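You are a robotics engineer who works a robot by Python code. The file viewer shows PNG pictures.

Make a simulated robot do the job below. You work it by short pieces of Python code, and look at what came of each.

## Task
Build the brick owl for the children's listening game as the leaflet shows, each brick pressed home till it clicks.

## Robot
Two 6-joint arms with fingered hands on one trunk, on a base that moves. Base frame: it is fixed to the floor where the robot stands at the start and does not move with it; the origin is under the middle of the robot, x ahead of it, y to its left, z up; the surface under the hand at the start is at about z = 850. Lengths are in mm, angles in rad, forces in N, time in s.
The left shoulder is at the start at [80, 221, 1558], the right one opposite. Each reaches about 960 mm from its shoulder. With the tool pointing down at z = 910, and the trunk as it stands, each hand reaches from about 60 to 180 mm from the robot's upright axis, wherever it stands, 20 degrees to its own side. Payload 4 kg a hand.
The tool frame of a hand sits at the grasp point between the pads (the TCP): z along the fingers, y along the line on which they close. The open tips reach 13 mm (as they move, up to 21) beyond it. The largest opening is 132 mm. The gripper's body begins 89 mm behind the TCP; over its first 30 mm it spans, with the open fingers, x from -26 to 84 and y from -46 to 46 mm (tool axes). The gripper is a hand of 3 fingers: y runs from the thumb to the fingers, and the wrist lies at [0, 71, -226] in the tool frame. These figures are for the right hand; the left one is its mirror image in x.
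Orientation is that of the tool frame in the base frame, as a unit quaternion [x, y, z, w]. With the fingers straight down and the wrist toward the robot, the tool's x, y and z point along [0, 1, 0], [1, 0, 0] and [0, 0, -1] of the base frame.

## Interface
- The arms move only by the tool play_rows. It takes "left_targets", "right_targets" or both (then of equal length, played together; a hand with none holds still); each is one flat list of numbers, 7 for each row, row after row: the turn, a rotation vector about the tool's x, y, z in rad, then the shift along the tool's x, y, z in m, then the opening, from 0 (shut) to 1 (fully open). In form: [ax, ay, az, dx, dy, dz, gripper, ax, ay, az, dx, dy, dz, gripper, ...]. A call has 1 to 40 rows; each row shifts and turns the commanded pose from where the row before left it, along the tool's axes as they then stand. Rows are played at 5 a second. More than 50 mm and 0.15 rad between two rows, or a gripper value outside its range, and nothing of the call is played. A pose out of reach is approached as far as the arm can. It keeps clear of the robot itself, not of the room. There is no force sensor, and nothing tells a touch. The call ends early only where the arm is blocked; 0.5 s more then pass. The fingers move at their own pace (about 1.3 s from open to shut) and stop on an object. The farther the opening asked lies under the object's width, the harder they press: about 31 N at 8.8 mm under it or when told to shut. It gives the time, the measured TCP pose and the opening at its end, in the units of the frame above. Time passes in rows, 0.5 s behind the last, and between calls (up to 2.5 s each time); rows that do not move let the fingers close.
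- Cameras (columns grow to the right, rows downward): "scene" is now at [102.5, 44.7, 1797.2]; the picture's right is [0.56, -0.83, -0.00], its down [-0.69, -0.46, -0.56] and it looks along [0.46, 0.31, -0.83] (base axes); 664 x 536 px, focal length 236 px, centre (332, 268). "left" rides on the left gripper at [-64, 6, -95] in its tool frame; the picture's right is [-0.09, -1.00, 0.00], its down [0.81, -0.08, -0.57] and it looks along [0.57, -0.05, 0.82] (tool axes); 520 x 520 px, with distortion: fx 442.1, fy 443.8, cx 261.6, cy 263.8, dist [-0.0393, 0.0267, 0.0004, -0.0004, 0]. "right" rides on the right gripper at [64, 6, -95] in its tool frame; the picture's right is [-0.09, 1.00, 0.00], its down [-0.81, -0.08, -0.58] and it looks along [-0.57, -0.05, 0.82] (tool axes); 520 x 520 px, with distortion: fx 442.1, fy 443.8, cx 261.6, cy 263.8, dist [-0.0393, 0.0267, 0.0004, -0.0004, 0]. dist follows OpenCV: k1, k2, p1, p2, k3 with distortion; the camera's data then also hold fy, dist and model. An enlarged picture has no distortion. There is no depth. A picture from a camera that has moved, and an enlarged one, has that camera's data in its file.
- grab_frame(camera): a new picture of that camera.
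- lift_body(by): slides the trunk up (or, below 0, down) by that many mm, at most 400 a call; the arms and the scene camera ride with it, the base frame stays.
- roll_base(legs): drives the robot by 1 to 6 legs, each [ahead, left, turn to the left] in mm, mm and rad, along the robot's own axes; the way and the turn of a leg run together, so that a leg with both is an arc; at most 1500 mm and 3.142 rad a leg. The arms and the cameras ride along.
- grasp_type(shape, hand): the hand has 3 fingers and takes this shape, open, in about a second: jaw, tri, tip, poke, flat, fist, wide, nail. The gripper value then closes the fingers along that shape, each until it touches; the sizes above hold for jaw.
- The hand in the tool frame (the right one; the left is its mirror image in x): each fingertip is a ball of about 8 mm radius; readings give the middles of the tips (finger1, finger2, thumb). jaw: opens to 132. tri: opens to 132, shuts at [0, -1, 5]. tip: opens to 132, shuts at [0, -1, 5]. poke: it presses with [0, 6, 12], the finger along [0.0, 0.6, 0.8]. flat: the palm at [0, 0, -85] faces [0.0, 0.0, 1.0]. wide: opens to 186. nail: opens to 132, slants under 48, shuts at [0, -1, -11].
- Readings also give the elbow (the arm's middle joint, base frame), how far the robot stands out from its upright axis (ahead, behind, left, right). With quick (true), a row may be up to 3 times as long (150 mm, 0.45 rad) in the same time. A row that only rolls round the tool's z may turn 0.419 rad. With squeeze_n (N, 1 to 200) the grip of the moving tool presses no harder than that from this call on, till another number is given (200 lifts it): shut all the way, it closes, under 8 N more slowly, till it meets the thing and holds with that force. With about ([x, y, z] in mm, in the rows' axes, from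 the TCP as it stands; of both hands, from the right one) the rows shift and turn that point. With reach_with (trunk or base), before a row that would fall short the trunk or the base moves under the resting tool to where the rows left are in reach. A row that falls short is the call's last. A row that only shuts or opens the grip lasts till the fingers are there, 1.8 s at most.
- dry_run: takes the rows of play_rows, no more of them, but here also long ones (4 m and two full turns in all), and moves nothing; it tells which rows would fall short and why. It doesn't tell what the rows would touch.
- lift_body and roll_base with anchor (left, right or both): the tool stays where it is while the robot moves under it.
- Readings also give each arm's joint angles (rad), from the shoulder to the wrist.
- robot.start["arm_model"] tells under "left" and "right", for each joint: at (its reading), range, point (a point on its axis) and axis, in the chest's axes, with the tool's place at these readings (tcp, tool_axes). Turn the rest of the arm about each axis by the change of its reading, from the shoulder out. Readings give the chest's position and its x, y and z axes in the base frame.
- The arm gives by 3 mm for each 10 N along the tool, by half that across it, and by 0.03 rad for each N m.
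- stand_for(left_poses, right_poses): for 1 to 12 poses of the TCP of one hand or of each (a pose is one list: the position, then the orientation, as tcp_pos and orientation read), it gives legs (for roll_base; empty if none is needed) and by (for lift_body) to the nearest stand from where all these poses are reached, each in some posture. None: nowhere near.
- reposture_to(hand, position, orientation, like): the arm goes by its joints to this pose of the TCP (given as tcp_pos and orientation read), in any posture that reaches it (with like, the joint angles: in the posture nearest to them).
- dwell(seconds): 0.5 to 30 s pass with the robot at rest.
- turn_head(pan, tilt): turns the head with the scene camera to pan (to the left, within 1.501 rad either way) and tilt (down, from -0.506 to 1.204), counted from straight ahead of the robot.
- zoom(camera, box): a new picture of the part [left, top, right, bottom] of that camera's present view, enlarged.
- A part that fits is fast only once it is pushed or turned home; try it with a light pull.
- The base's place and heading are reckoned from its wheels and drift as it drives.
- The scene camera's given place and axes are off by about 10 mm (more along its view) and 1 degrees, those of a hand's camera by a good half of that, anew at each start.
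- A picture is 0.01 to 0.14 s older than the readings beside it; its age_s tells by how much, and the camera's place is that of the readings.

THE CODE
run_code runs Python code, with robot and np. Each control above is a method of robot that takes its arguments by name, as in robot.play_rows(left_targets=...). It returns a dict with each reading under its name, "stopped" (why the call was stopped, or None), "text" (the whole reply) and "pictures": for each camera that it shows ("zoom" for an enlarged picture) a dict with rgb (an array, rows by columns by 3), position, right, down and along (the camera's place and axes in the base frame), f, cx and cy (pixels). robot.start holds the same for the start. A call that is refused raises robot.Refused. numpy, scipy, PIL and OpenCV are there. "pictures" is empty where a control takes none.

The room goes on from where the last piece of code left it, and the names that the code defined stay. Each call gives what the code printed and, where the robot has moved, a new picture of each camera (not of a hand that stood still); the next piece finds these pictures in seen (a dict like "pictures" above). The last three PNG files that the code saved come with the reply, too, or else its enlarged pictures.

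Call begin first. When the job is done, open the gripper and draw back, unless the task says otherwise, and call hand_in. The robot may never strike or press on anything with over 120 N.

Request:
begin()

```text
The code runs in /workdir/runs/start0.
time_s: 0.0
left_tcp_pos: [601.2, 220.7, 942.4]
left_orientation: [0.708, 0.707, 0.001, 0.0]
left_gripper_width: 132.0
left_shape: jaw
left_fingertips: [[-11.7, 74.0, 5.2], [12.0, 74.6, 5.0], [-0.8, -74.4, 4.3]]
left_joint angles: [0.0, 0.672, 0.0, 0.658, 0.0, -2.023, 0.0]
left_elbow: [339.9, 222.1, 1289.9]
right_tcp_pos: [599.4, -220.0, 943.6]
right_orientation: [0.707, 0.707, 0.0, 0.0]
right_gripper_width: 132.0
right_shape: jaw
right_fingertips: [[11.6, 74.0, 4.8], [-11.9, 74.2, 5.8], [0.2, -74.7, 3.6]]
right_joint angles: [0.0, 0.677, 0.0, 0.651, 0.0, -2.023, 0.0]
right_elbow: [343.0, -221.8, 1290.4]
trunk travel left (down, up): [-811.0, 29.0]
robot x, y, heading: [-0.9, -1.0, 0.003]
stands out: [726.0, 290.0, 293.0, 292.0]
chest position: [5.3, 0.9, 1557.9]
chest axes: [[1.0, 0.0, -0.0036], [0.0, 1.0, 0.0], [0.0036, 0.0, 1.0]]
head pan, tilt: [0.593, 0.974]
at 0 s; pictures: scene, right, left
```

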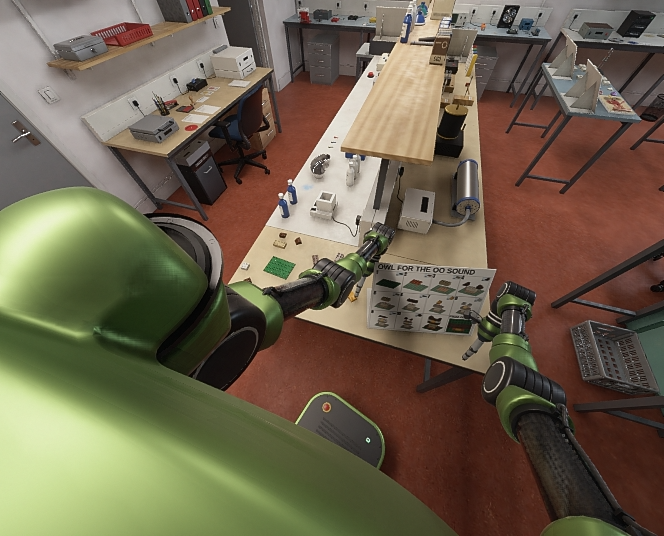

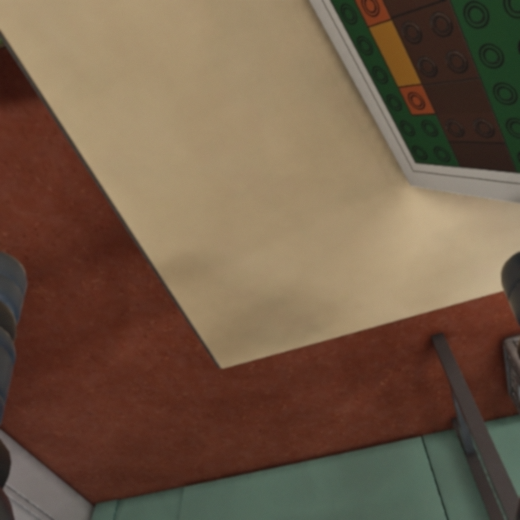

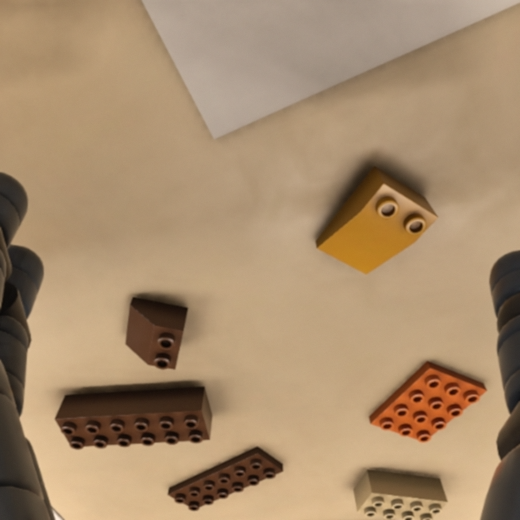

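```python
import os, json
from PIL import Image
print(robot.start.keys())
print(robot.start['text'] if 'text' in robot.start else '')
print(robot.start['arm_model'])
z=robot.zoom(camera='scene', box=[360,245,504,355])
p=z['pictures']['zoom']; print(p['rgb'].shape, {k:v for k,v in p.items() if k!='rgb'})
Image.fromarray(p['rgb']).save('a.png')
z=robot.zoom(camera='scene', box=[230,210,380,320])
Image.fromarray(z['pictures']['zoom']['rgb']).save('b.png')
```

```text
dict_keys(['stopped', 'text', 'time_s', 'left_tcp_pos', 'left_orientation', 'left_gripper_width', 'left_shape', 'left_fingertips', 'left_joint angles', 'left_elbow', 'right_tcp_pos', 'right_orientation', 'right_gripper_width', 'right_shape', 'right_fingertips', 'right_joint angles', 'right_elbow', 'trunk travel left (down, up)', 'robot x, y, heading', 'stands out', 'chest position', 'chest axes', 'head pan, tilt', 'pictures', 'arm_model'])
time_s: 0.0
left_tcp_pos: [601.2, 220.7, 942.4]
left_orientation: [0.708, 0.707, 0.001, 0.0]
left_gripper_width: 132.0
left_shape: jaw
left_fingertips: [[-11.7, 74.0, 5.2], [12.0, 74.6, 5.0], [-0.8, -74.4, 4.3]]
left_joint angles: [0.0, 0.672, 0.0, 0.658, 0.0, -2.023, 0.0]
left_elbow: [339.9, 222.1, 1289.9]
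right_tcp_pos: [599.4, -220.0, 943.6]
right_orientation: [0.707, 0.707, 0.0, 0.0]
right_gripper_width: 132.0
right_shape: jaw
right_fingertips: [[11.6, 74.0, 4.8], [-11.9, 74.2, 5.8], [0.2, -74.7, 3.6]]
right_joint angles: [0.0, 0.677, 0.0, 0.651, 0.0, -2.023, 0.0]
right_elbow: [343.0, -221.8, 1290.4]
trunk travel left (down, up): [-811.0, 29.0]
robot x, y, heading: [-0.9, -1.0, 0.003]
stands out: [726.0, 290.0, 293.0, 292.0]
chest position: [5.3, 0.9, 1557.9]
chest axes: [[1.0, 0.0, -0.0036], [0.0, 1.0, 0.0], [0.0036, 0.0, 1.0]]
head pan, tilt: [0.593, 0.974]
{'left': {'at': [0.00035, 0.67213, 0.0, 0.65886, 0.00035, -2.02353, -0.00017], 'range': [[-1.8675, 1.8675], [-1.15192, 2.16421], [0.0, 0.0], [0.03491, 2.56563], [-2.86234, 2.86234], [-2.00713, 2.00713], [-3.00197, 3.00197]], 'point': [[74.0, 220.8, 104.0], [74.4, 220.8, 0.4], [144.8, 220.8, -87.4], [338.6, 220.9, -268.4], [436.1, 221.0, -330.9], [662.2, 221.0, -385.4], [617.7, 221.0, -439.4]], 'axis': [[-0.0036, 0.0, 1.0], [0.0004, -1.0, 0.0], [0.0, 0.0, 0.0], [0.0004, -1.0, 0.0], [-0.9722, -0.0004, 0.2341], [0.0005, -1.0, 0.0004], [0.6357, 0.0006, 0.7719]], 'slides': [False, False, False, False, False, False, False], 'tcp': [593.6, 220.9, -611.6], 'tool_axes': [[-0.0004, 1.0, -0.0004], [1.0, 0.0004, 0.0092], [0.0092, -0.0004, -1.0]]}, 'right': {'at': [0.0, 0.67649, 0.0, 0.65136, 0.0, -2.02353, 0.0], 'range': [[-1.8675, 1.8675], [-1.15192, 2.16421], [0.0, 0.0], [0.03491, 2.56563], [-2.86234, 2.86234], [-2.00713, 2.00713], [-3.00197, 3.00197]], 'point': [[74.0, -220.9, 104.0], [74.4, -220.9, 0.4], [145.2, -220.9, -87.1], [339.7, -220.9, -267.3], [437.0, -220.8, -330.1], [663.0, -220.8, -385.3], [618.3, -220.8, -439.2]], 'axis': [[0.0036, 0.0, -1.0], [0.0, -1.0, 0.0], [0.0, 0.0, 0.0], [0.0, -1.0, 0.0], [0.9715, 0.0,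 -0.2372], [0.0, -1.0, 0.0], [-0.6382, 0.0, -0.7698]], 'slides': [False, False, False, False, False, False, False], 'tcp': [593.6, -220.8, -611.3], 'tool_axes': [[0.0, 1.0, 0.0], [1.0, 0.0, 0.0059], [0.0059, 0.0, -1.0]]}}
(536, 664, 3) {'position': array([ 102.5,   44.7, 1797.2]), 'right': array([ 0.5597, -0.8287, -0.002 ]), 'down': array([-0.6875, -0.4631, -0.5594]), 'along': array([ 0.4626,  0.3145, -0.8289]), 'f': 1089.7, 'cx': -129.1, 'cy': 120.4, 'age_s': 0.141}
at 0 s; pictures: a.png, b.png
```

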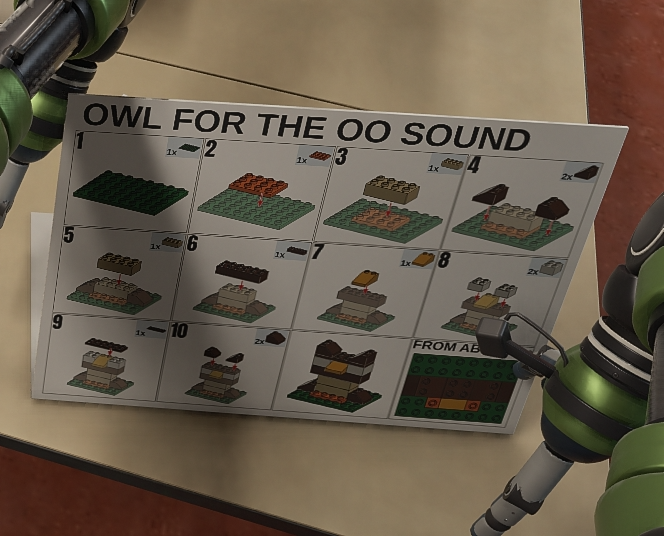

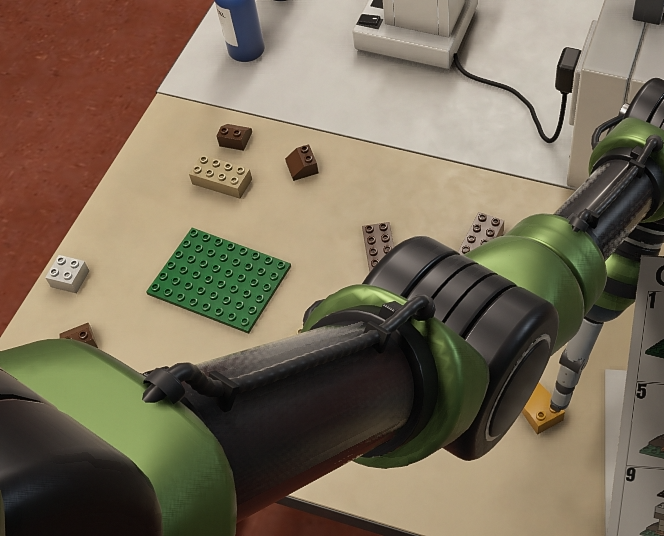

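```python
def zoomsave(cam, box, fn, up=1):
    z=robot.zoom(camera=cam, box=box)
    p=z['pictures']['zoom']
    im=Image.fromarray(p['rgb'])
    if up!=1: im=im.resize((int(im.width*up),int(im.height*up)),Image.LANCZOS)
    im.save(fn); return p
p=zoomsave('scene',[364,262,434,318.5],'a.png',1.6); print(p['f'],p['rgb'].shape)
p=zoomsave('scene',[424,266,494,322.5],'b.png',1.6)
p=zoomsave('scene',[364,290,444,340],'c.png',1.6)
```

```text
2241.7 (536, 664, 3)
at 0 s; pictures: a.png, b.png, c.png
```

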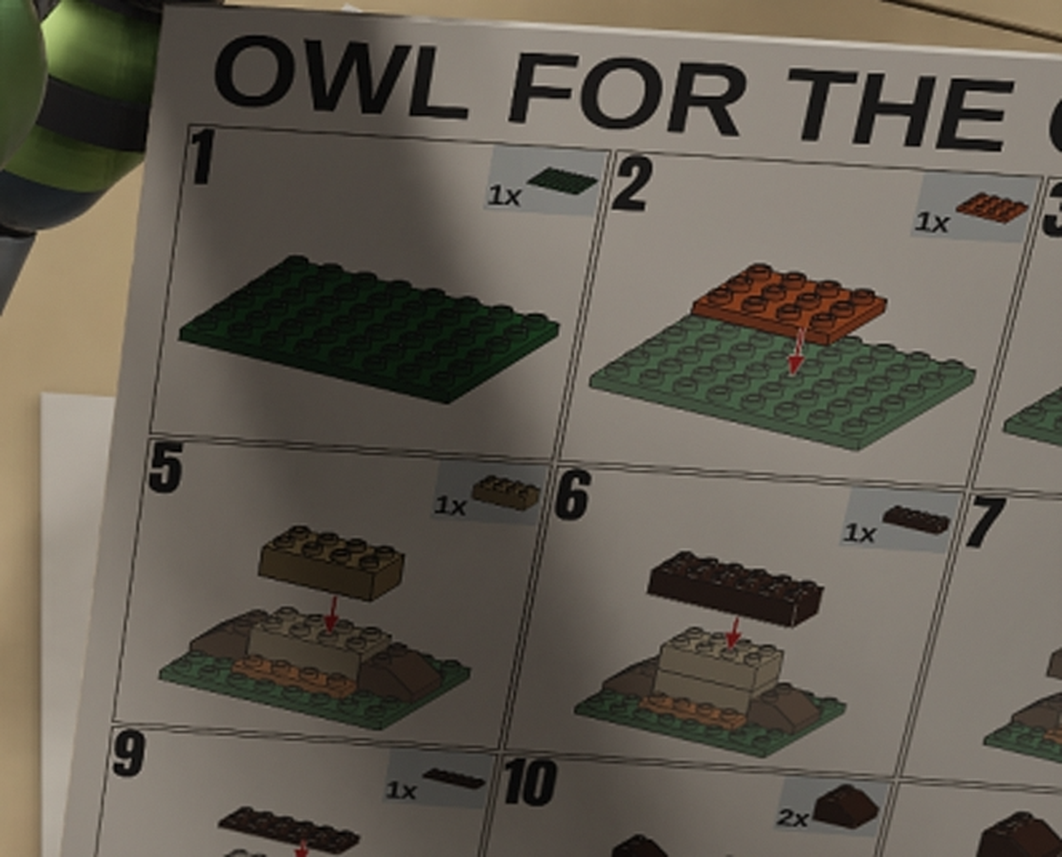

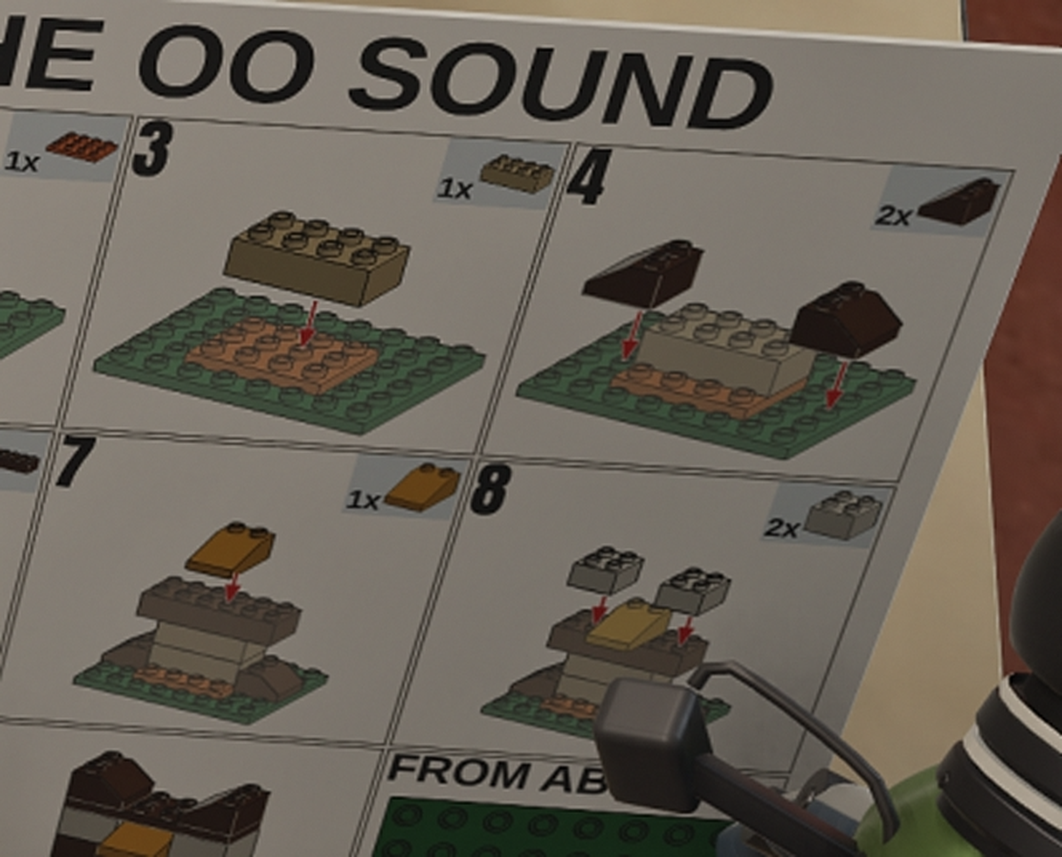

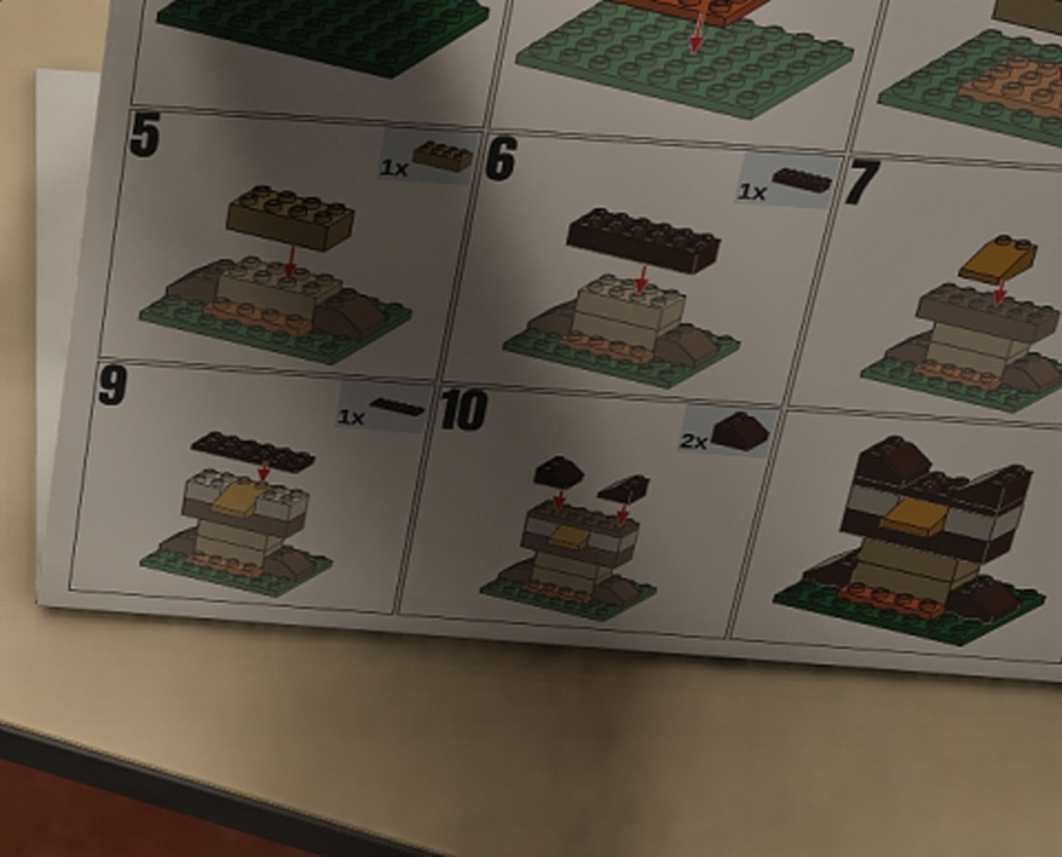

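```python
import cv2
from scipy.spatial.transform import Rotation as R
def ray(p,u,v):
    if 'dist' in p and p.get('dist') is not None:
        K=np.array([[p['f'],0,p['cx']],[0,p.get('fy',p['f']),p['cy']],[0,0,1]])
        x,y=cv2.undistortPoints(np.array([[[u,v]]],float),K,np.array(p['dist'],float))[0,0]
    else:
        x=(u-p['cx'])/p['f']; y=(v-p['cy'])/p.get('fy',p['f'])
    d=np.array(p['along'])+x*np.array(p['right'])+y*np.array(p['down'])
    return d/np.linalg.norm(d)
def onz(p,u,v,z=850):
    d=ray(p,u,v); o=np.array(p['position']); return o+d*(z-o[2])/d[2]
def proj(p,X):
    X=np.atleast_2d(X)-np.array(p['position'])
    c=np.stack([X@np.array(p['right']),X@np.array(p['down']),X@np.array(p['along'])],1)
    if p.get('dist') is not None:
        K=np.array([[p['f'],0,p['cx']],[0,p.get('fy',p['f']),p['cy']],[0,0,1]])
        return cv2.projectPoints(c,np.zeros(3),np.zeros(3),K,np.array(p['dist'],float))[0][:,0]
    return np.stack([p['cx']+p['f']*c[:,0]/c[:,2],p['cy']+p.get('fy',p['f'])*c[:,1]/c[:,2]],1)
S=robot.start['pictures']
for k in S: print(k,{a:b for a,b in S[k].items() if a!='rgb'})
sc=S['scene']
for n,(u,v) in dict(plateA=(273.6,256.5),plateB=(295.8,264),plateC=(286.5,280),plateD=(263.3,271.3),tan=(280,244),white=(245,267),leafBL=(367,328),leafBR=(473,339),edge1=(297,318),edge2=(420,355),tabL=(265,226),tabL2=(232,280),yellow=(353,297)).items():
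    print(n,onz(sc,u,v).round())
for n,(u,v) in dict(yellow=(375,225),slope=(155,330),b26=(135,415),pl26=(225,478),orange=(428,402),tan=(400,495)).items():
    print(n,onz(S['left'],u,v,860).round())
print(onz(S['right'],221,368),onz(S['right'],415,185))
```

```text
scene {'position': array([ 102.5,   44.7, 1797.2]), 'right': array([ 0.5597, -0.8287, -0.002 ]), 'down': array([-0.6875, -0.4631, -0.5594]), 'along': array([ 0.4626,  0.3145, -0.8289]), 'f': 236.3, 'cx': 332.0, 'cy': 268.0, 'age_s': 0.141}
right {'position': array([ 607.1, -156.8, 1038.4]), 'right': array([ 9.957e-01, -9.290e-02,  7.000e-04]), 'down': array([-0.0763, -0.8141,  0.5758]), 'along': array([-0.0529, -0.5733, -0.8177]), 'f': 442.1, 'cx': 261.6, 'cy': 263.8, 'fy': 443.8, 'dist': array([-0.0393,  0.0267,  0.0004, -0.0004,  0.    ]), 'model': 'radial', 'age_s': 0.122}
left {'position': array([ 605.4,  157. , 1037.5]), 'right': array([-0.9957, -0.0934, -0.002 ]), 'down': array([-0.0777,  0.8149,  0.5744]), 'along': array([-0.0521,  0.5719, -0.8186]), 'f': 442.1, 'cx': 261.6, 'cy': 263.8, 'fy': 443.8, 'dist': array([-0.0393,  0.0267,  0.0004, -0.0004,  0.    ]), 'model': 'radial', 'age_s': 0.14}
plateA [525. 685. 850.]
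plateB [552. 564. 850.]
plateC [456. 543. 850.]
plateD [431. 667. 850.]
tan [605. 712. 850.]
white [400. 758. 850.]
leafBL [464. 117. 850.]
leafBR [ 662. -258.  850.]
edge1 [337. 384. 850.]
edge2 [ 485. -106.  850.]
tabL [656. 866. 850.]
tabL2 [314. 754. 850.]
yellow [554. 239. 850.]
yellow [544. 254. 860.]
slope [648. 331. 860.]
b26 [665. 408. 860.]
pl26 [603. 478. 860.]
orange [479. 377. 860.]
tan [465. 491. 860.]
[ 562.24033208 -365.62972698  850.        ] [ 670.21381327 -251.02390896  850.        ]
at 0 s; pictures: none, as the robot has not moved
```

```python
from scipy.optimize import least_squares
AM=robot.start['arm_model']
def fk(h,q):
    m=AM[h]; Rm=np.eye(3); t=np.zeros(3)
    pts=[]
    for i in range(7):
        a=np.array(m['axis'][i]); p=np.array(m['point'][i])
        pts.append(Rm@p+t)
        if np.linalg.norm(a)<.5: continue
        Ri=R.from_rotvec(a/np.linalg.norm(a)*(q[i]-m['at'][i])).as_matrix()
        ti=p-Ri@p
        t=Rm@ti+t; Rm=Rm@Ri
    return Rm@np.array(m['tcp'])+t, Rm@np.array(m['tool_axes']).T, pts
IDX=[0,1,3,4,5,6]
def ik(h,pos,Rt,q0=None,n=12):
    m=AM[h]; lo=np.array([m['range'][i][0] for i in IDX]); hi=np.array([m['range'][i][1] for i in IDX])
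    def res(x):
        q=np.zeros(7); q[IDX]=x
        p,Rm,_=fk(h,q)
        return np.r_[(p-pos)/200, R.from_matrix(Rm@Rt.T).as_rotvec()]
    sols=[]; rng=np.random.default_rng(0)
    starts=[np.clip(np.array(q0)[IDX],lo+1e-3,hi-1e-3)] if q0 is not None else [lo+(hi-lo)*rng.uniform(.15,.85,6) for _ in range(n)]
    for x0 in starts:
        s=least_squares(res,x0,bounds=(lo,hi),max_nfev=40)
        if s.cost<1e-6:
            q=np.zeros(7); q[IDX]=s.x
            if not any(np.abs(q-o).max()<.05 for o,_ in sols): sols.append((q,min((s.x-lo).min(),(hi-s.x).min())))
    return sols
def Rdown(yaw):
    # tool y points along azimuth yaw, z down
    y=np.array([np.cos(yaw),np.sin(yaw),0]); z=np.array([0,0,-1.]); return np.stack([np.cross(y,z),y,z],1)
import time
t0=time.time()
for dz in (-650,-500):
  for x in (400,550):
    print('rel',x,100,dz)
    for yaw in range(0,360,45):
        s=ik('left',np.array([x,100,dz]),Rdown(np.radians(yaw)),n=6)
        print('  ',yaw,[(q[IDX].round(2).tolist(),round(mg,2)) for q,mg in s])
print(time.time()-t0)
```

```text
rel 400 100 -650
   0 []
   45 [([-0.19, 0.01, 1.52, 0.6, -1.91, 1.07], np.float64(0.1))]
   90 [([-0.15, -0.13, 1.67, -2.45, 1.45, -1.47], np.float64(0.42)), ([-0.15, -0.13, 1.67, 0.69, -1.45, 1.67], np.float64(0.56))]
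   135 [([-0.25, -0.25, 1.78, -2.73, 0.95, -0.68], np.float64(0.14))]
   180 [([-0.45, -0.26, 1.78, 2.79, 0.91, 0.58], np.float64(0.08))]
   225 [([-0.56, -0.15, 1.69, 2.46, 1.4, 1.41], np.float64(0.41)), ([-0.56, -0.15, 1.69, -0.69, -1.4, -1.73], np.float64(0.61))]
   270 [([-0.53, -0.01, 1.54, 2.52, 1.88, 2.02], np.float64(0.13)), ([-0.53, -0.01, 1.54, -0.62, -1.88, -1.12], np.float64(0.13))]
   315 []
rel 550 100 -650
   0 [([-0.22, 0.6, 0.67, 0.15, -1.95, 0.22], np.float64(0.05))]
   45 [([-0.13, 0.47, 0.89, 0.55, -1.8, 0.92], np.float64(0.21))]
   90 [([-0.11, 0.28, 1.17, -2.44, 1.42, -1.56], np.float64(0.42)), ([-0.11, 0.28, 1.17, 0.7, -1.42, 1.58], np.float64(0.59))]
   135 [([-0.17, 0.14, 1.36, -2.67, 0.96, -0.78], np.float64(0.19)), ([-0.17, 0.14, 1.36, 0.47, -0.96, 2.36], np.float64(0.64))]
   180 []
   225 [([-0.38, 0.22, 1.26, 2.47, 1.25, 1.31], np.float64(0.39)), ([-0.38, 0.22, 1.26, -0.67, -1.25, -1.83], np.float64(0.76))]
   270 [([-0.38, 0.4, 1.0, 2.5, 1.68, 1.97], np.float64(0.33)), ([-0.38, 0.4, 1.0, -0.64, -1.68, -1.17], np.float64(0.33))]
   315 [([-0.32, 0.56, 0.73, -0.31, -1.92, -0.48], np.float64(0.08)), ([-0.32, 0.56, 0.73, 2.83, 1.92, 2.66], np.float64(0.04))]
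rel 400 100 -500
   0 []
   45 []
   90 [([-0.15, -0.1, 2.08, 0.71, -1.79, 1.95], np.float64(0.22)), ([-0.15, -0.1, 2.08, -2.43, 1.79, -1.19], np.float64(0.22))]
   135 [([-0.25, -0.22, 2.19, 0.34, -1.36, 2.64], np.float64(0.36)), ([-0.25, -0.22, 2.19, -2.8, 1.36, -0.5], np.float64(0.06))]
   180 [([-0.44, -0.23, 2.2, 2.85, 1.33, 0.42], np.float64(0.01))]
   225 [([-0.56, -0.12, 2.09, 2.45, 1.74, 1.13], np.float64(0.26)), ([-0.56, -0.12, 2.1, -0.69, -1.75, -2.01], np.float64(0.26))]
   270 []
   315 []
rel 550 100 -500
   0 []
   45 []
   90 [([-0.11, 0.28, 1.61, 0.71, -1.75, 1.86], np.float64(0.25)), ([-0.11, 0.28, 1.61, -2.43, 1.75, -1.28], np.float64(0.25))]
   135 [([-0.17, 0.16, 1.78, 0.39, -1.36, 2.55], np.float64(0.45)), ([-0.17, 0.16, 1.78, -2.75, 1.36, -0.59], np.float64(0.11))]
   180 []
   225 [([-0.38, 0.23, 1.68, 2.51, 1.6, 1.05], np.float64(0.35)), ([-0.38, 0.23, 1.68, -0.63, -1.6, -2.1], np.float64(0.41))]
   270 []
   315 []
7.593271493911743
at 0 s; pictures: none, as the robot has not moved
```

```python
# corners from first zoom (box 360,245 .. scale 664/144)
pz=dict(sc); pz.update(f=1089.7,cx=-129.1,cy=120.4)
BL=onz(pz,31,398); BR=onz(pz,517,434)
ex=(BR-BL)/np.linalg.norm(BR-BL)
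o=np.array(sc['position'])
def hit(u,v,P):
    d=ray(pz,u,v); return o+d*((P-o)@ex)/(d@ex)
print(BL,BR,np.linalg.norm(BR-BL))
print(hit(68,94,BL),hit(629,126,BR))
r=robot.turn_head(pan=0.0,tilt=0.9)
print(r['text'])
```

```text
[462.87042823 117.58685341 850.        ] [ 672.69161685 -251.69398772  850.        ] 424.7272899400432
[ 599.57708628  195.26202712 1098.70561154] [ 807.61037698 -175.03467735 1104.78973338]
time_s: 1.4
left_tcp_pos: [600.9, 220.4, 942.0]
left_orientation: [0.708, 0.707, 0.001, 0.0]
left_gripper_width: 132.0
left_shape: jaw
left_fingertips: [[-11.7, 74.0, 5.2], [12.0, 74.6, 5.0], [-0.8, -74.4, 4.3]]
left_joint angles: [0.0, 0.672, 0.0, 0.656, 0.0, -2.023, 0.0]
left_elbow: [339.9, 222.1, 1289.9]
right_tcp_pos: [599.4, -220.0, 943.9]
right_orientation: [0.707, 0.707, 0.0, 0.0]
right_gripper_width: 132.0
right_shape: jaw
right_fingertips: [[11.6, 74.0, 4.8], [-11.9, 74.2, 5.8], [0.2, -74.7, 3.6]]
right_joint angles: [0.0, 0.677, 0.0, 0.649, 0.0, -2.025, 0.0]
right_elbow: [344.5, -221.8, 1290.7]
trunk travel left (down, up): [-811.0, 29.0]
robot x, y, heading: [-0.9, -1.0, 0.003]
stands out: [726.0, 290.0, 293.0, 292.0]
chest position: [5.3, 1.0, 1557.9]
chest axes: [[1.0, 0.0, -0.0036], [0.0, 1.0, 0.0], [0.0036, 0.0, 1.0]]
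head pan, tilt: [0.0, 0.901]
at 1 s; pictures: scene
```

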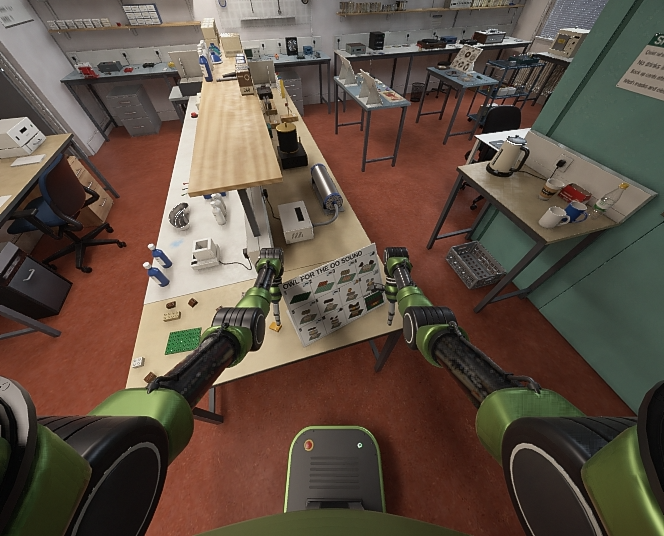

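```python
LAST={'r':r}
GR={'left':1.0,'right':1.0}
def pose(h,r=None):
    r=r or LAST['r']
    return np.array(r[h+'_tcp_pos'],float), R.from_quat(r[h+'_orientation']).as_matrix()
CMD={h:pose(h) for h in ('left','right')}
def mkrows(P0,R0,P1,R1,g,smm=30,srad=.1,n=None):
    rv=R.from_matrix(R0.T@R1).as_rotvec()
    if n is None: n=max(1,int(np.ceil(np.linalg.norm(P1-P0)/smm)),int(np.ceil(np.linalg.norm(rv)/srad)))
    rows=[]; Rc=R0.copy()
    for i in range(n):
        d=Rc.T@(P1-P0)/n/1000
        rows.append([*(rv/n),*d,g]); Rc=Rc@R.from_rotvec(rv/n).as_matrix()
    return rows
def brief(r,h):
    P,Rm=pose(h,r)
    e=R.from_matrix(Rm@CMD[h][1].T).as_rotvec()
    print(h,'t',r['time_s'],'pos',P.round(1),'dpos',(P-CMD[h][0]).round(1),'drot',e.round(3),'w',r[h+'_gripper_width'],'q',r[h+'_joint angles'],'STOP:'+str(r['stopped']) if r['stopped'] else '')
def play(h,rows,**kw):
    r=None
    for i in range(0,len(rows),40):
        r=robot.play_rows(**{h+'_targets':[float(x) for row in rows[i:i+40] for x in row]},**kw)
        LAST['r']=r
        if r['stopped']: break
    return r
def move(h,P=None,Rm=None,g=None,smm=30,srad=.1,n=None,quiet=False,**kw):
    P0,R0=CMD[h]
    P=P0 if P is None else np.array(P,float); Rm=R0 if Rm is None else Rm
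    if g is not None: GR[h]=g
    r=play(h,mkrows(P0,R0,P,Rm,GR[h],smm,srad,n),**kw)
    CMD[h]=(P.copy(),Rm.copy())
    if not quiet or r['stopped']: brief(r,h)
    if r['stopped']:
        print(r['text']); CMD[h]=pose(h,r); raise RuntimeError('stopped')
    return r
def dry(h,P,Rm):
    rows=mkrows(*CMD[h],np.array(P,float),Rm,GR[h],60,.15)
    d=robot.dry_run(**{h+'_targets':[float(x) for row in rows[:40] for x in row]}); return d['text']
print(dry('left',[601,370,942],CMD['left'][1]))
print(dry('right',[500,-260,942],CMD['right'][1]))
r=move('left',[601,370,942],smm=20)
print(r['text'])
```

```text
every row is in reach
left fingertips at the last pose, as now bent (base frame): [[672.0, 359.0, 938.0], [672.0, 383.0, 938.0], [523.0, 371.0, 939.0]]
right hand would fall short: row 1, 2 (row 1: joint 5 at its end (1 is at the shoulder); short by 52.0 mm and 0.0 rad; no clear posture reaches the last pose from here; it does with the base 318.0 mm ahead and 318.0 to the left; it does with the tool turned by [0.0, -0.524, 0.0] rad about the base axes; with reach_with the robot looks for a place from which the rows are in reach)
right fingertips at the last pose, as now bent (base frame): [[573.0, -249.0, 937.0], [573.0, -273.0, 937.0], [424.0, -261.0, 938.0]]
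left t 4.1 pos [601.1 371.6 940.7] dpos [ 0.1  1.6 -1.3] drot [-0.003  0.    -0.   ] w 132.0 q [0.25, 0.88, 0.0, 0.253, -0.162, -1.808, -0.232] 
time_s: 4.1
left_tcp_pos: [601.1, 371.6, 940.7]
left_orientation: [0.708, 0.707, 0.0, 0.001]
left_gripper_width: 132.0
left_shape: jaw
left_fingertips: [[-11.7, 74.0, 5.2], [12.0, 74.6, 5.0], [-0.8, -74.4, 4.3]]
left_joint angles: [0.25, 0.88, 0.0, 0.253, -0.162, -1.808, -0.232]
left_elbow: [384.5, 298.9, 1346.5]
right_tcp_pos: [599.5, -219.5, 943.6]
right_orientation: [0.707, 0.707, 0.0, -0.001]
right_gripper_width: 132.0
right_shape: jaw
right_fingertips: [[11.6, 74.0, 4.8], [-11.9, 74.2, 5.8], [0.2, -74.7, 3.6]]
right_joint angles: [0.0, 0.677, 0.0, 0.648, 0.0, -2.023, 0.0]
right_elbow: [344.5, -221.8, 1290.7]
left joints allow a turn about the tool's z of: [2.618, 0.0]
trunk travel left (down, up): [-811.0, 29.0]
robot x, y, heading: [-0.9, -1.0, 0.003]
stands out: [733.0, 290.0, 419.0, 292.0]
chest position: [6.1, 0.8, 1558.4]
chest axes: [[1.0, 0.0, -0.0038], [0.0, 1.0, -0.0005], [0.0038, 0.0005, 1.0]]
head pan, tilt: [-0.002, 0.901]
at 4 s; pictures: scene, left
```

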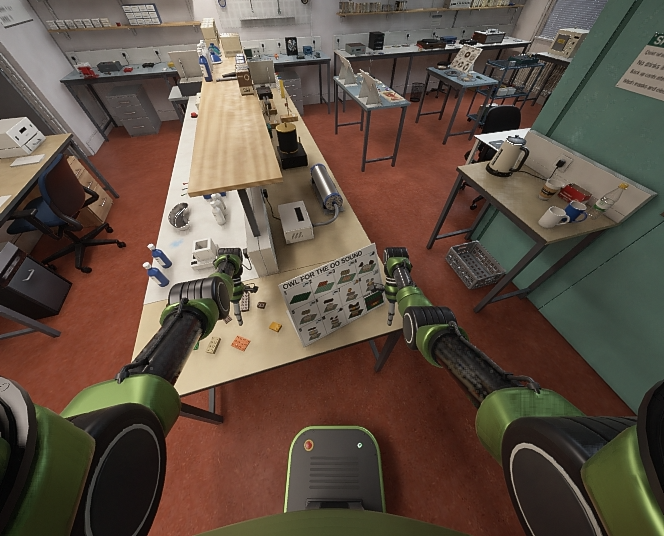

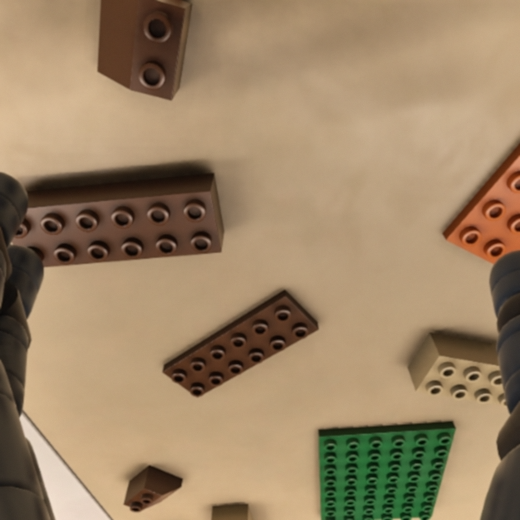

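```python
r=robot.roll_base(legs=[[-200,0,0]]); LAST['r']=r
print(r['text'])
CMD={h:pose(h) for h in ('left','right')}
def chest(r=None):
    r=r or LAST['r']
    return np.array(r['chest position']), np.array(r['chest axes']).T
def ikw(h,P,Rm,q0=None,n=8):
    c,A=chest()
    return ik(h,A.T@(np.array(P,float)-c),A.T@Rm,q0,n)
c,A=chest()
for h in ('left','right'):
    p,Rm,_=fk(h,LAST['r'][h+'_joint angles']); print(A@p+c, pose(h)[0])
for P in ([400,-220,943],[420,-200,1000],[450,-150,1100]):
  for yaw in (30,60,90,119):
    print(P,yaw,[(q[IDX].round(2).tolist(),round(mg,2)) for q,mg in ikw('right',P,Rdown(np.radians(yaw)))])
```

```text
time_s: 9.9
left_tcp_pos: [435.1, 373.5, 939.2]
left_orientation: [0.706, 0.708, 0.0, 0.001]
left_gripper_width: 132.0
left_shape: jaw
left_fingertips: [[-11.7, 74.0, 5.2], [12.0, 74.6, 5.0], [-0.8, -74.4, 4.3]]
left_joint angles: [0.251, 0.874, 0.0, 0.264, -0.164, -1.813, -0.234]
left_elbow: [216.0, 299.7, 1344.4]
right_tcp_pos: [436.8, -218.9, 942.7]
right_orientation: [0.706, 0.708, 0.0, 0.0]
right_gripper_width: 132.0
right_shape: jaw
right_fingertips: [[11.6, 74.0, 4.8], [-11.9, 74.2, 5.8], [0.2, -74.7, 3.6]]
right_joint angles: [0.0, 0.677, 0.0, 0.649, 0.0, -2.023, 0.0]
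right_elbow: [179.3, -218.9, 1290.7]
trunk travel left (down, up): [-811.0, 29.0]
robot x, y, heading: [-165.6, -2.3, 0.006]
stands out: [733.0, 290.0, 419.0, 292.0]
chest position: [-159.9, 0.9, 1558.6]
chest axes: [[1.0, 0.0025, -0.0037], [-0.0025, 1.0, -0.0004], [0.0037, 0.0005, 1.0]]
head pan, tilt: [-0.002, 0.901]
stopped in leg 1: the robot was blocked (the scanner: something stands in the base's way); the commanded pose is now the measured one
[431.30362769 373.49991647 943.19452404] [435.1 373.5 939.2]
[ 431.60819811 -218.72278693  944.82264824] [ 436.8 -218.9  942.7]
[400, -220, 943] 30 []
[400, -220, 943] 60 [([-0.11, 0.41, 1.09, 2.56, 1.91, 2.13], np.float64(0.1)), ([-0.11, 0.41, 1.09, -0.58, -1.91, -1.01], np.float64(0.1))]
[400, -220, 943] 90 [([-0.14, 0.3, 1.25, 2.45, 1.65, 1.69], np.float64(0.36)), ([-0.14, 0.3, 1.25, -0.69, -1.65, -1.45], np.float64(0.36))]
[400, -220, 943] 119 [([-0.13, 0.2, 1.39, 2.48, 1.35, 1.27], np.float64(0.38)), ([-0.13, 0.2, 1.39, -0.66, -1.35, -1.87], np.float64(0.65))]
[420, -200, 1000] 30 []
[420, -200, 1000] 60 []
[420, -200, 1000] 90 [([-0.17, 0.36, 1.33, 2.44, 1.78, 1.63], np.float64(0.23)), ([-0.17, 0.36, 1.33, -0.7, -1.78, -1.51], np.float64(0.23))]
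[420, -200, 1000] 119 [([-0.17, 0.26, 1.47, 2.49, 1.49, 1.21], np.float64(0.38)), ([-0.17, 0.26, 1.47, -0.65, -1.49, -1.93], np.float64(0.52))]
[450, -150, 1100] 30 []
[450, -150, 1100] 60 []
[450, -150, 1100] 90 [([-0.25, 0.51, 1.39, 2.4, 1.98, 1.54], np.float64(0.02)), ([-0.25, 0.51, 1.39, -0.75, -1.99, -1.6], np.float64(0.02))]
[450, -150, 1100] 119 [([-0.25, 0.42, 1.54, 2.46, 1.71, 1.14], np.float64(0.29)), ([-0.25, 0.42, 1.54, -0.68, -1.71, -2.01], np.float64(0.29))]
at 10 s; pictures: scene, right, left
```

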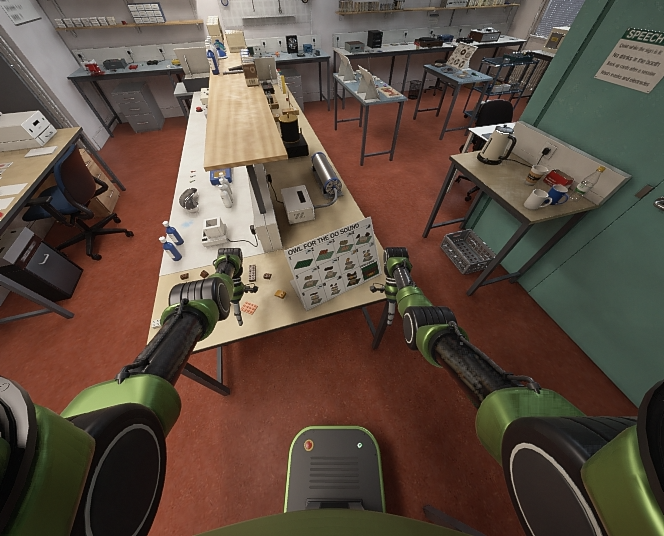

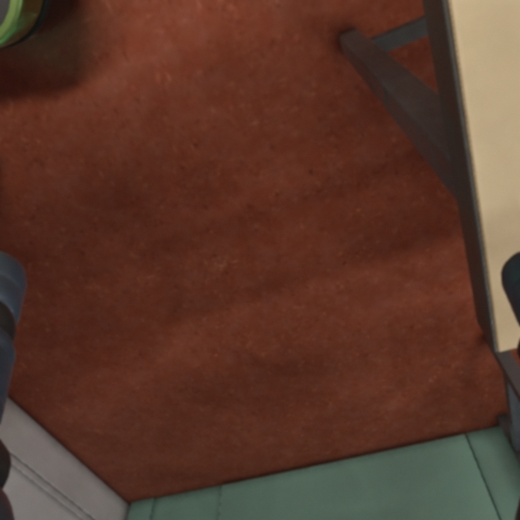

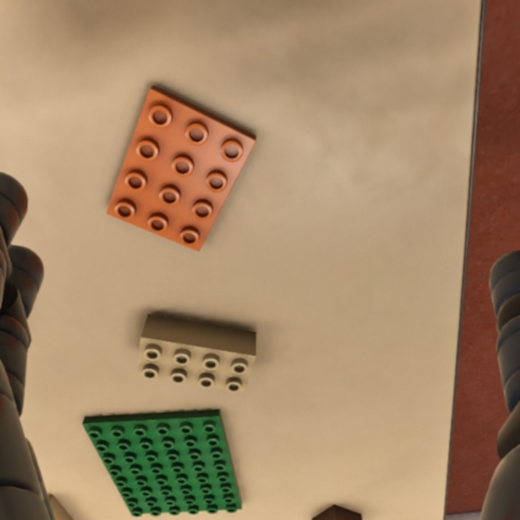

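```python
CAM={}
def camintool(h,p,r):
    P,Rm=pose(h,r)
    C=np.stack([p['right'],p['down'],p['along']],1)
    U,_,Vt=np.linalg.svd(C); C=U@Vt
    return Rm.T@(np.array(p['position'])-P), Rm.T@C
for h in ('left','right'):
    CAM[h]=camintool(h,robot.start['pictures'][h],robot.start); print(h,CAM[h])
def lookpose(h,target,d,dist,down_hint):
    d=np.array(d,float); d/=np.linalg.norm(d)
    dn=np.array(down_hint,float); dn-=d*(dn@d); dn/=np.linalg.norm(dn)
    C=np.stack([np.cross(dn,d),dn,d],1)
    Rm=C@CAM[h][1].T
    return np.array(target,float)-dist*d-Rm@CAM[h][0],Rm
P,Rm=lookpose('right',[635,-28,976],[.74,.42,-.53],370,[0,0,1])
print(P,Rm)
print([(q[IDX].round(2).tolist(),round(mg,2)) for q,mg in ikw('right',P,Rm)])
print(dry('right',P,Rm))
```

```text
left (array([-63.5594288,   4.4244122, -95.183841 ]), array([[-9.48729472e-02,  8.15624578e-01,  5.70750096e-01],
       [-9.95489287e-01, -7.79904230e-02, -5.40238136e-02],
       [ 4.49891244e-04, -5.73301005e-01,  8.19344711e-01]]))
right (array([ 63.2,   7.7, -94.8]), array([[-9.28686628e-02, -8.14066423e-01, -5.73298588e-01],
       [ 9.95678130e-01, -7.63274740e-02, -5.29072692e-02],
       [-6.88401691e-04, -5.75734293e-01,  8.17636563e-01]]))
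[ 445.8846768  -137.47751167 1109.11012279] [[-0.75167945 -0.56562404  0.33918645]
 [-0.53341302  0.82384108  0.19171968]
 [-0.38787699 -0.03681473 -0.92097563]]
[([-0.23, 0.17, 1.86, -0.55, -1.41, -1.89], np.float64(0.6)), ([-0.23, 0.17, 1.86, 2.59, 1.41, 1.25], np.float64(0.27))]
right hand would fall short: row 1, 2, 3, 4, 5, 6, 7, 8 (row 1: joint 5 at its end (1 is at the shoulder); short by 11.0 mm and 0.122 rad; another posture of the arm reaches the last pose; with reach_with the robot looks for a place from which the rows are in reach)
right fingertips at the last pose, as now bent (base frame): [[394.0, -82.0, 1098.0], [412.0, -69.0, 1108.0], [487.0, -199.0, 1109.0]]
at 10 s; pictures: scene
```

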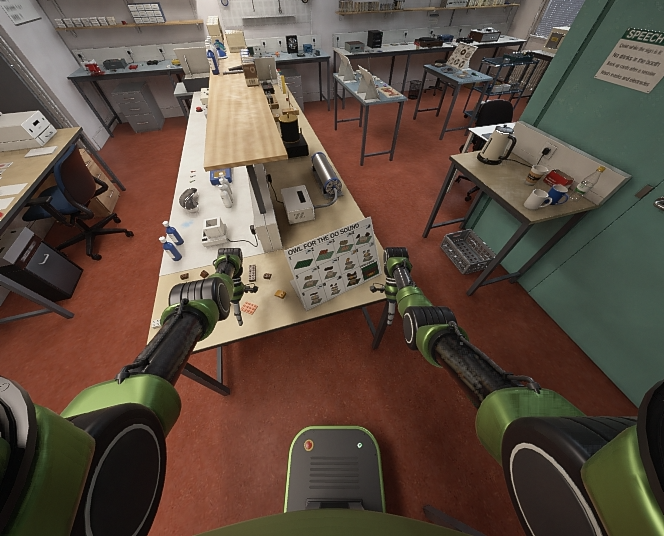

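```python
def jpath(h,q1,n=8):
    q0=np.array(LAST['r'][h+'_joint angles']); c,A=chest()
    for s in np.linspace(0,1,n+1):
        p,Rm,pts=fk(h,q0+(q1-q0)*s)
        print(round(s,2),(A@p+c).round(),'z',(A@Rm)[:,2].round(2),'wrist',(A@pts[5]+c).round())
def repost(h,P,Rm,q):
    r=robot.reposture_to(hand=h,position=[float(x) for x in P],orientation=[float(x) for x in R.from_matrix(Rm).as_quat()],like=[float(x) for x in q])
    LAST['r']=r; CMD[h]=(np.array(P,float),Rm.copy()); brief(r,h)
    if r['stopped']: CMD[h]=pose(h)
    return r
q1=np.array([-0.23,0.17,0,1.86,-0.55,-1.41,-1.89])
jpath('right',q1)
r=repost('right',P,Rm,q1)
```

```text
0.0 [ 432. -219.  945.] z [ 0. -0. -1.] wrist [ 502. -218. 1170.]
0.12 [ 459. -198.  949.] z [ 0.15  0.09 -0.99] wrist [ 494. -202. 1183.]
0.25 [ 477. -177.  961.] z [ 0.25  0.18 -0.95] wrist [ 481. -186. 1198.]
0.38 [ 487. -158.  979.] z [ 0.3   0.26 -0.92] wrist [ 465. -171. 1214.]
0.5 [ 489. -142. 1000.] z [ 0.32  0.32 -0.89] wrist [ 444. -157. 1231.]
0.62 [ 483. -131. 1023.] z [ 0.32  0.35 -0.88] wrist [ 420. -145. 1250.]
0.75 [ 473. -127. 1048.] z [ 0.31  0.33 -0.89] wrist [ 393. -135. 1270.]
0.88 [ 459. -129. 1076.] z [ 0.31  0.28 -0.91] wrist [ 362. -128. 1291.]
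1.0 [ 444. -137. 1108.] z [ 0.34  0.19 -0.92] wrist [ 328. -122. 1313.]
right t 13.7 pos [ 445.8 -137.  1109.8] dpos [-0.1  0.5  0.7] drot [-0.001  0.001  0.   ] w 132.0 q [-0.232, 0.166, 0.0, 1.874, -0.553, -1.415, -1.892]
at 14 s; pictures: scene, right
```

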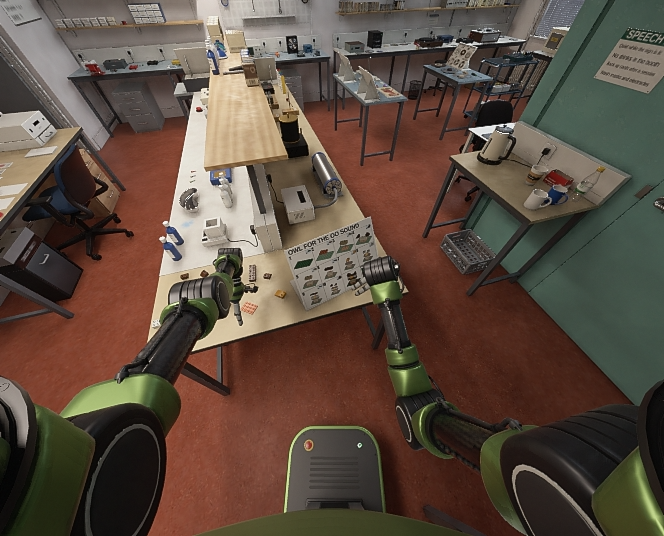

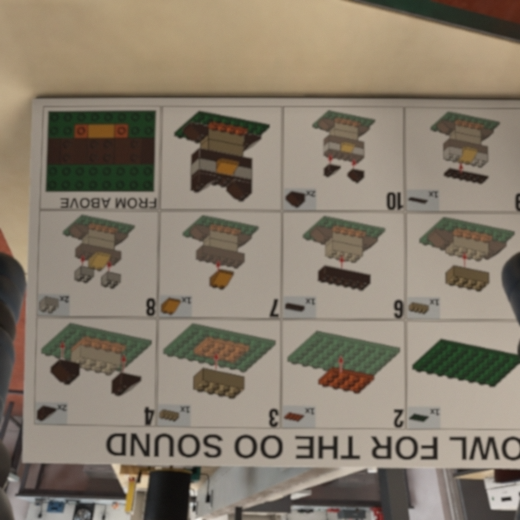

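```python
def panel(box):
    p=robot.zoom(camera='right',box=box)['pictures']['zoom']
    return np.rot90(p['rgb'],2)
def gam(a,g=0.7): return (255*(a/255.)**g).astype(np.uint8)
cols={1:(400,520),2:(282,406),3:(158,282),4:(34,158)}
rowsy={1:(312,436),2:(204,328),3:(96,220)}
pn={}
for ri in rowsy:
    for ci in cols:
        x0,x1=cols[ci]; y0,y1=rowsy[ri]
        pn[(ri-1)*4+ci]=panel([x0,y0,x1,y0+(x1-x0)])
def grid(ims,nc): return np.vstack([np.hstack(ims[i:i+nc]) for i in range(0,len(ims),nc)])
Image.fromarray(gam(grid([pn[i] for i in (2,3,4,5)],2))).save('a.png')
Image.fromarray(gam(grid([pn[i] for i in (6,7,8,9)],2))).save('b.png')
Image.fromarray(gam(grid([pn[i] for i in (10,11,12,1)],2))).save('c.png')
```

```text
at 14 s; pictures: a.png, b.png, c.png
```

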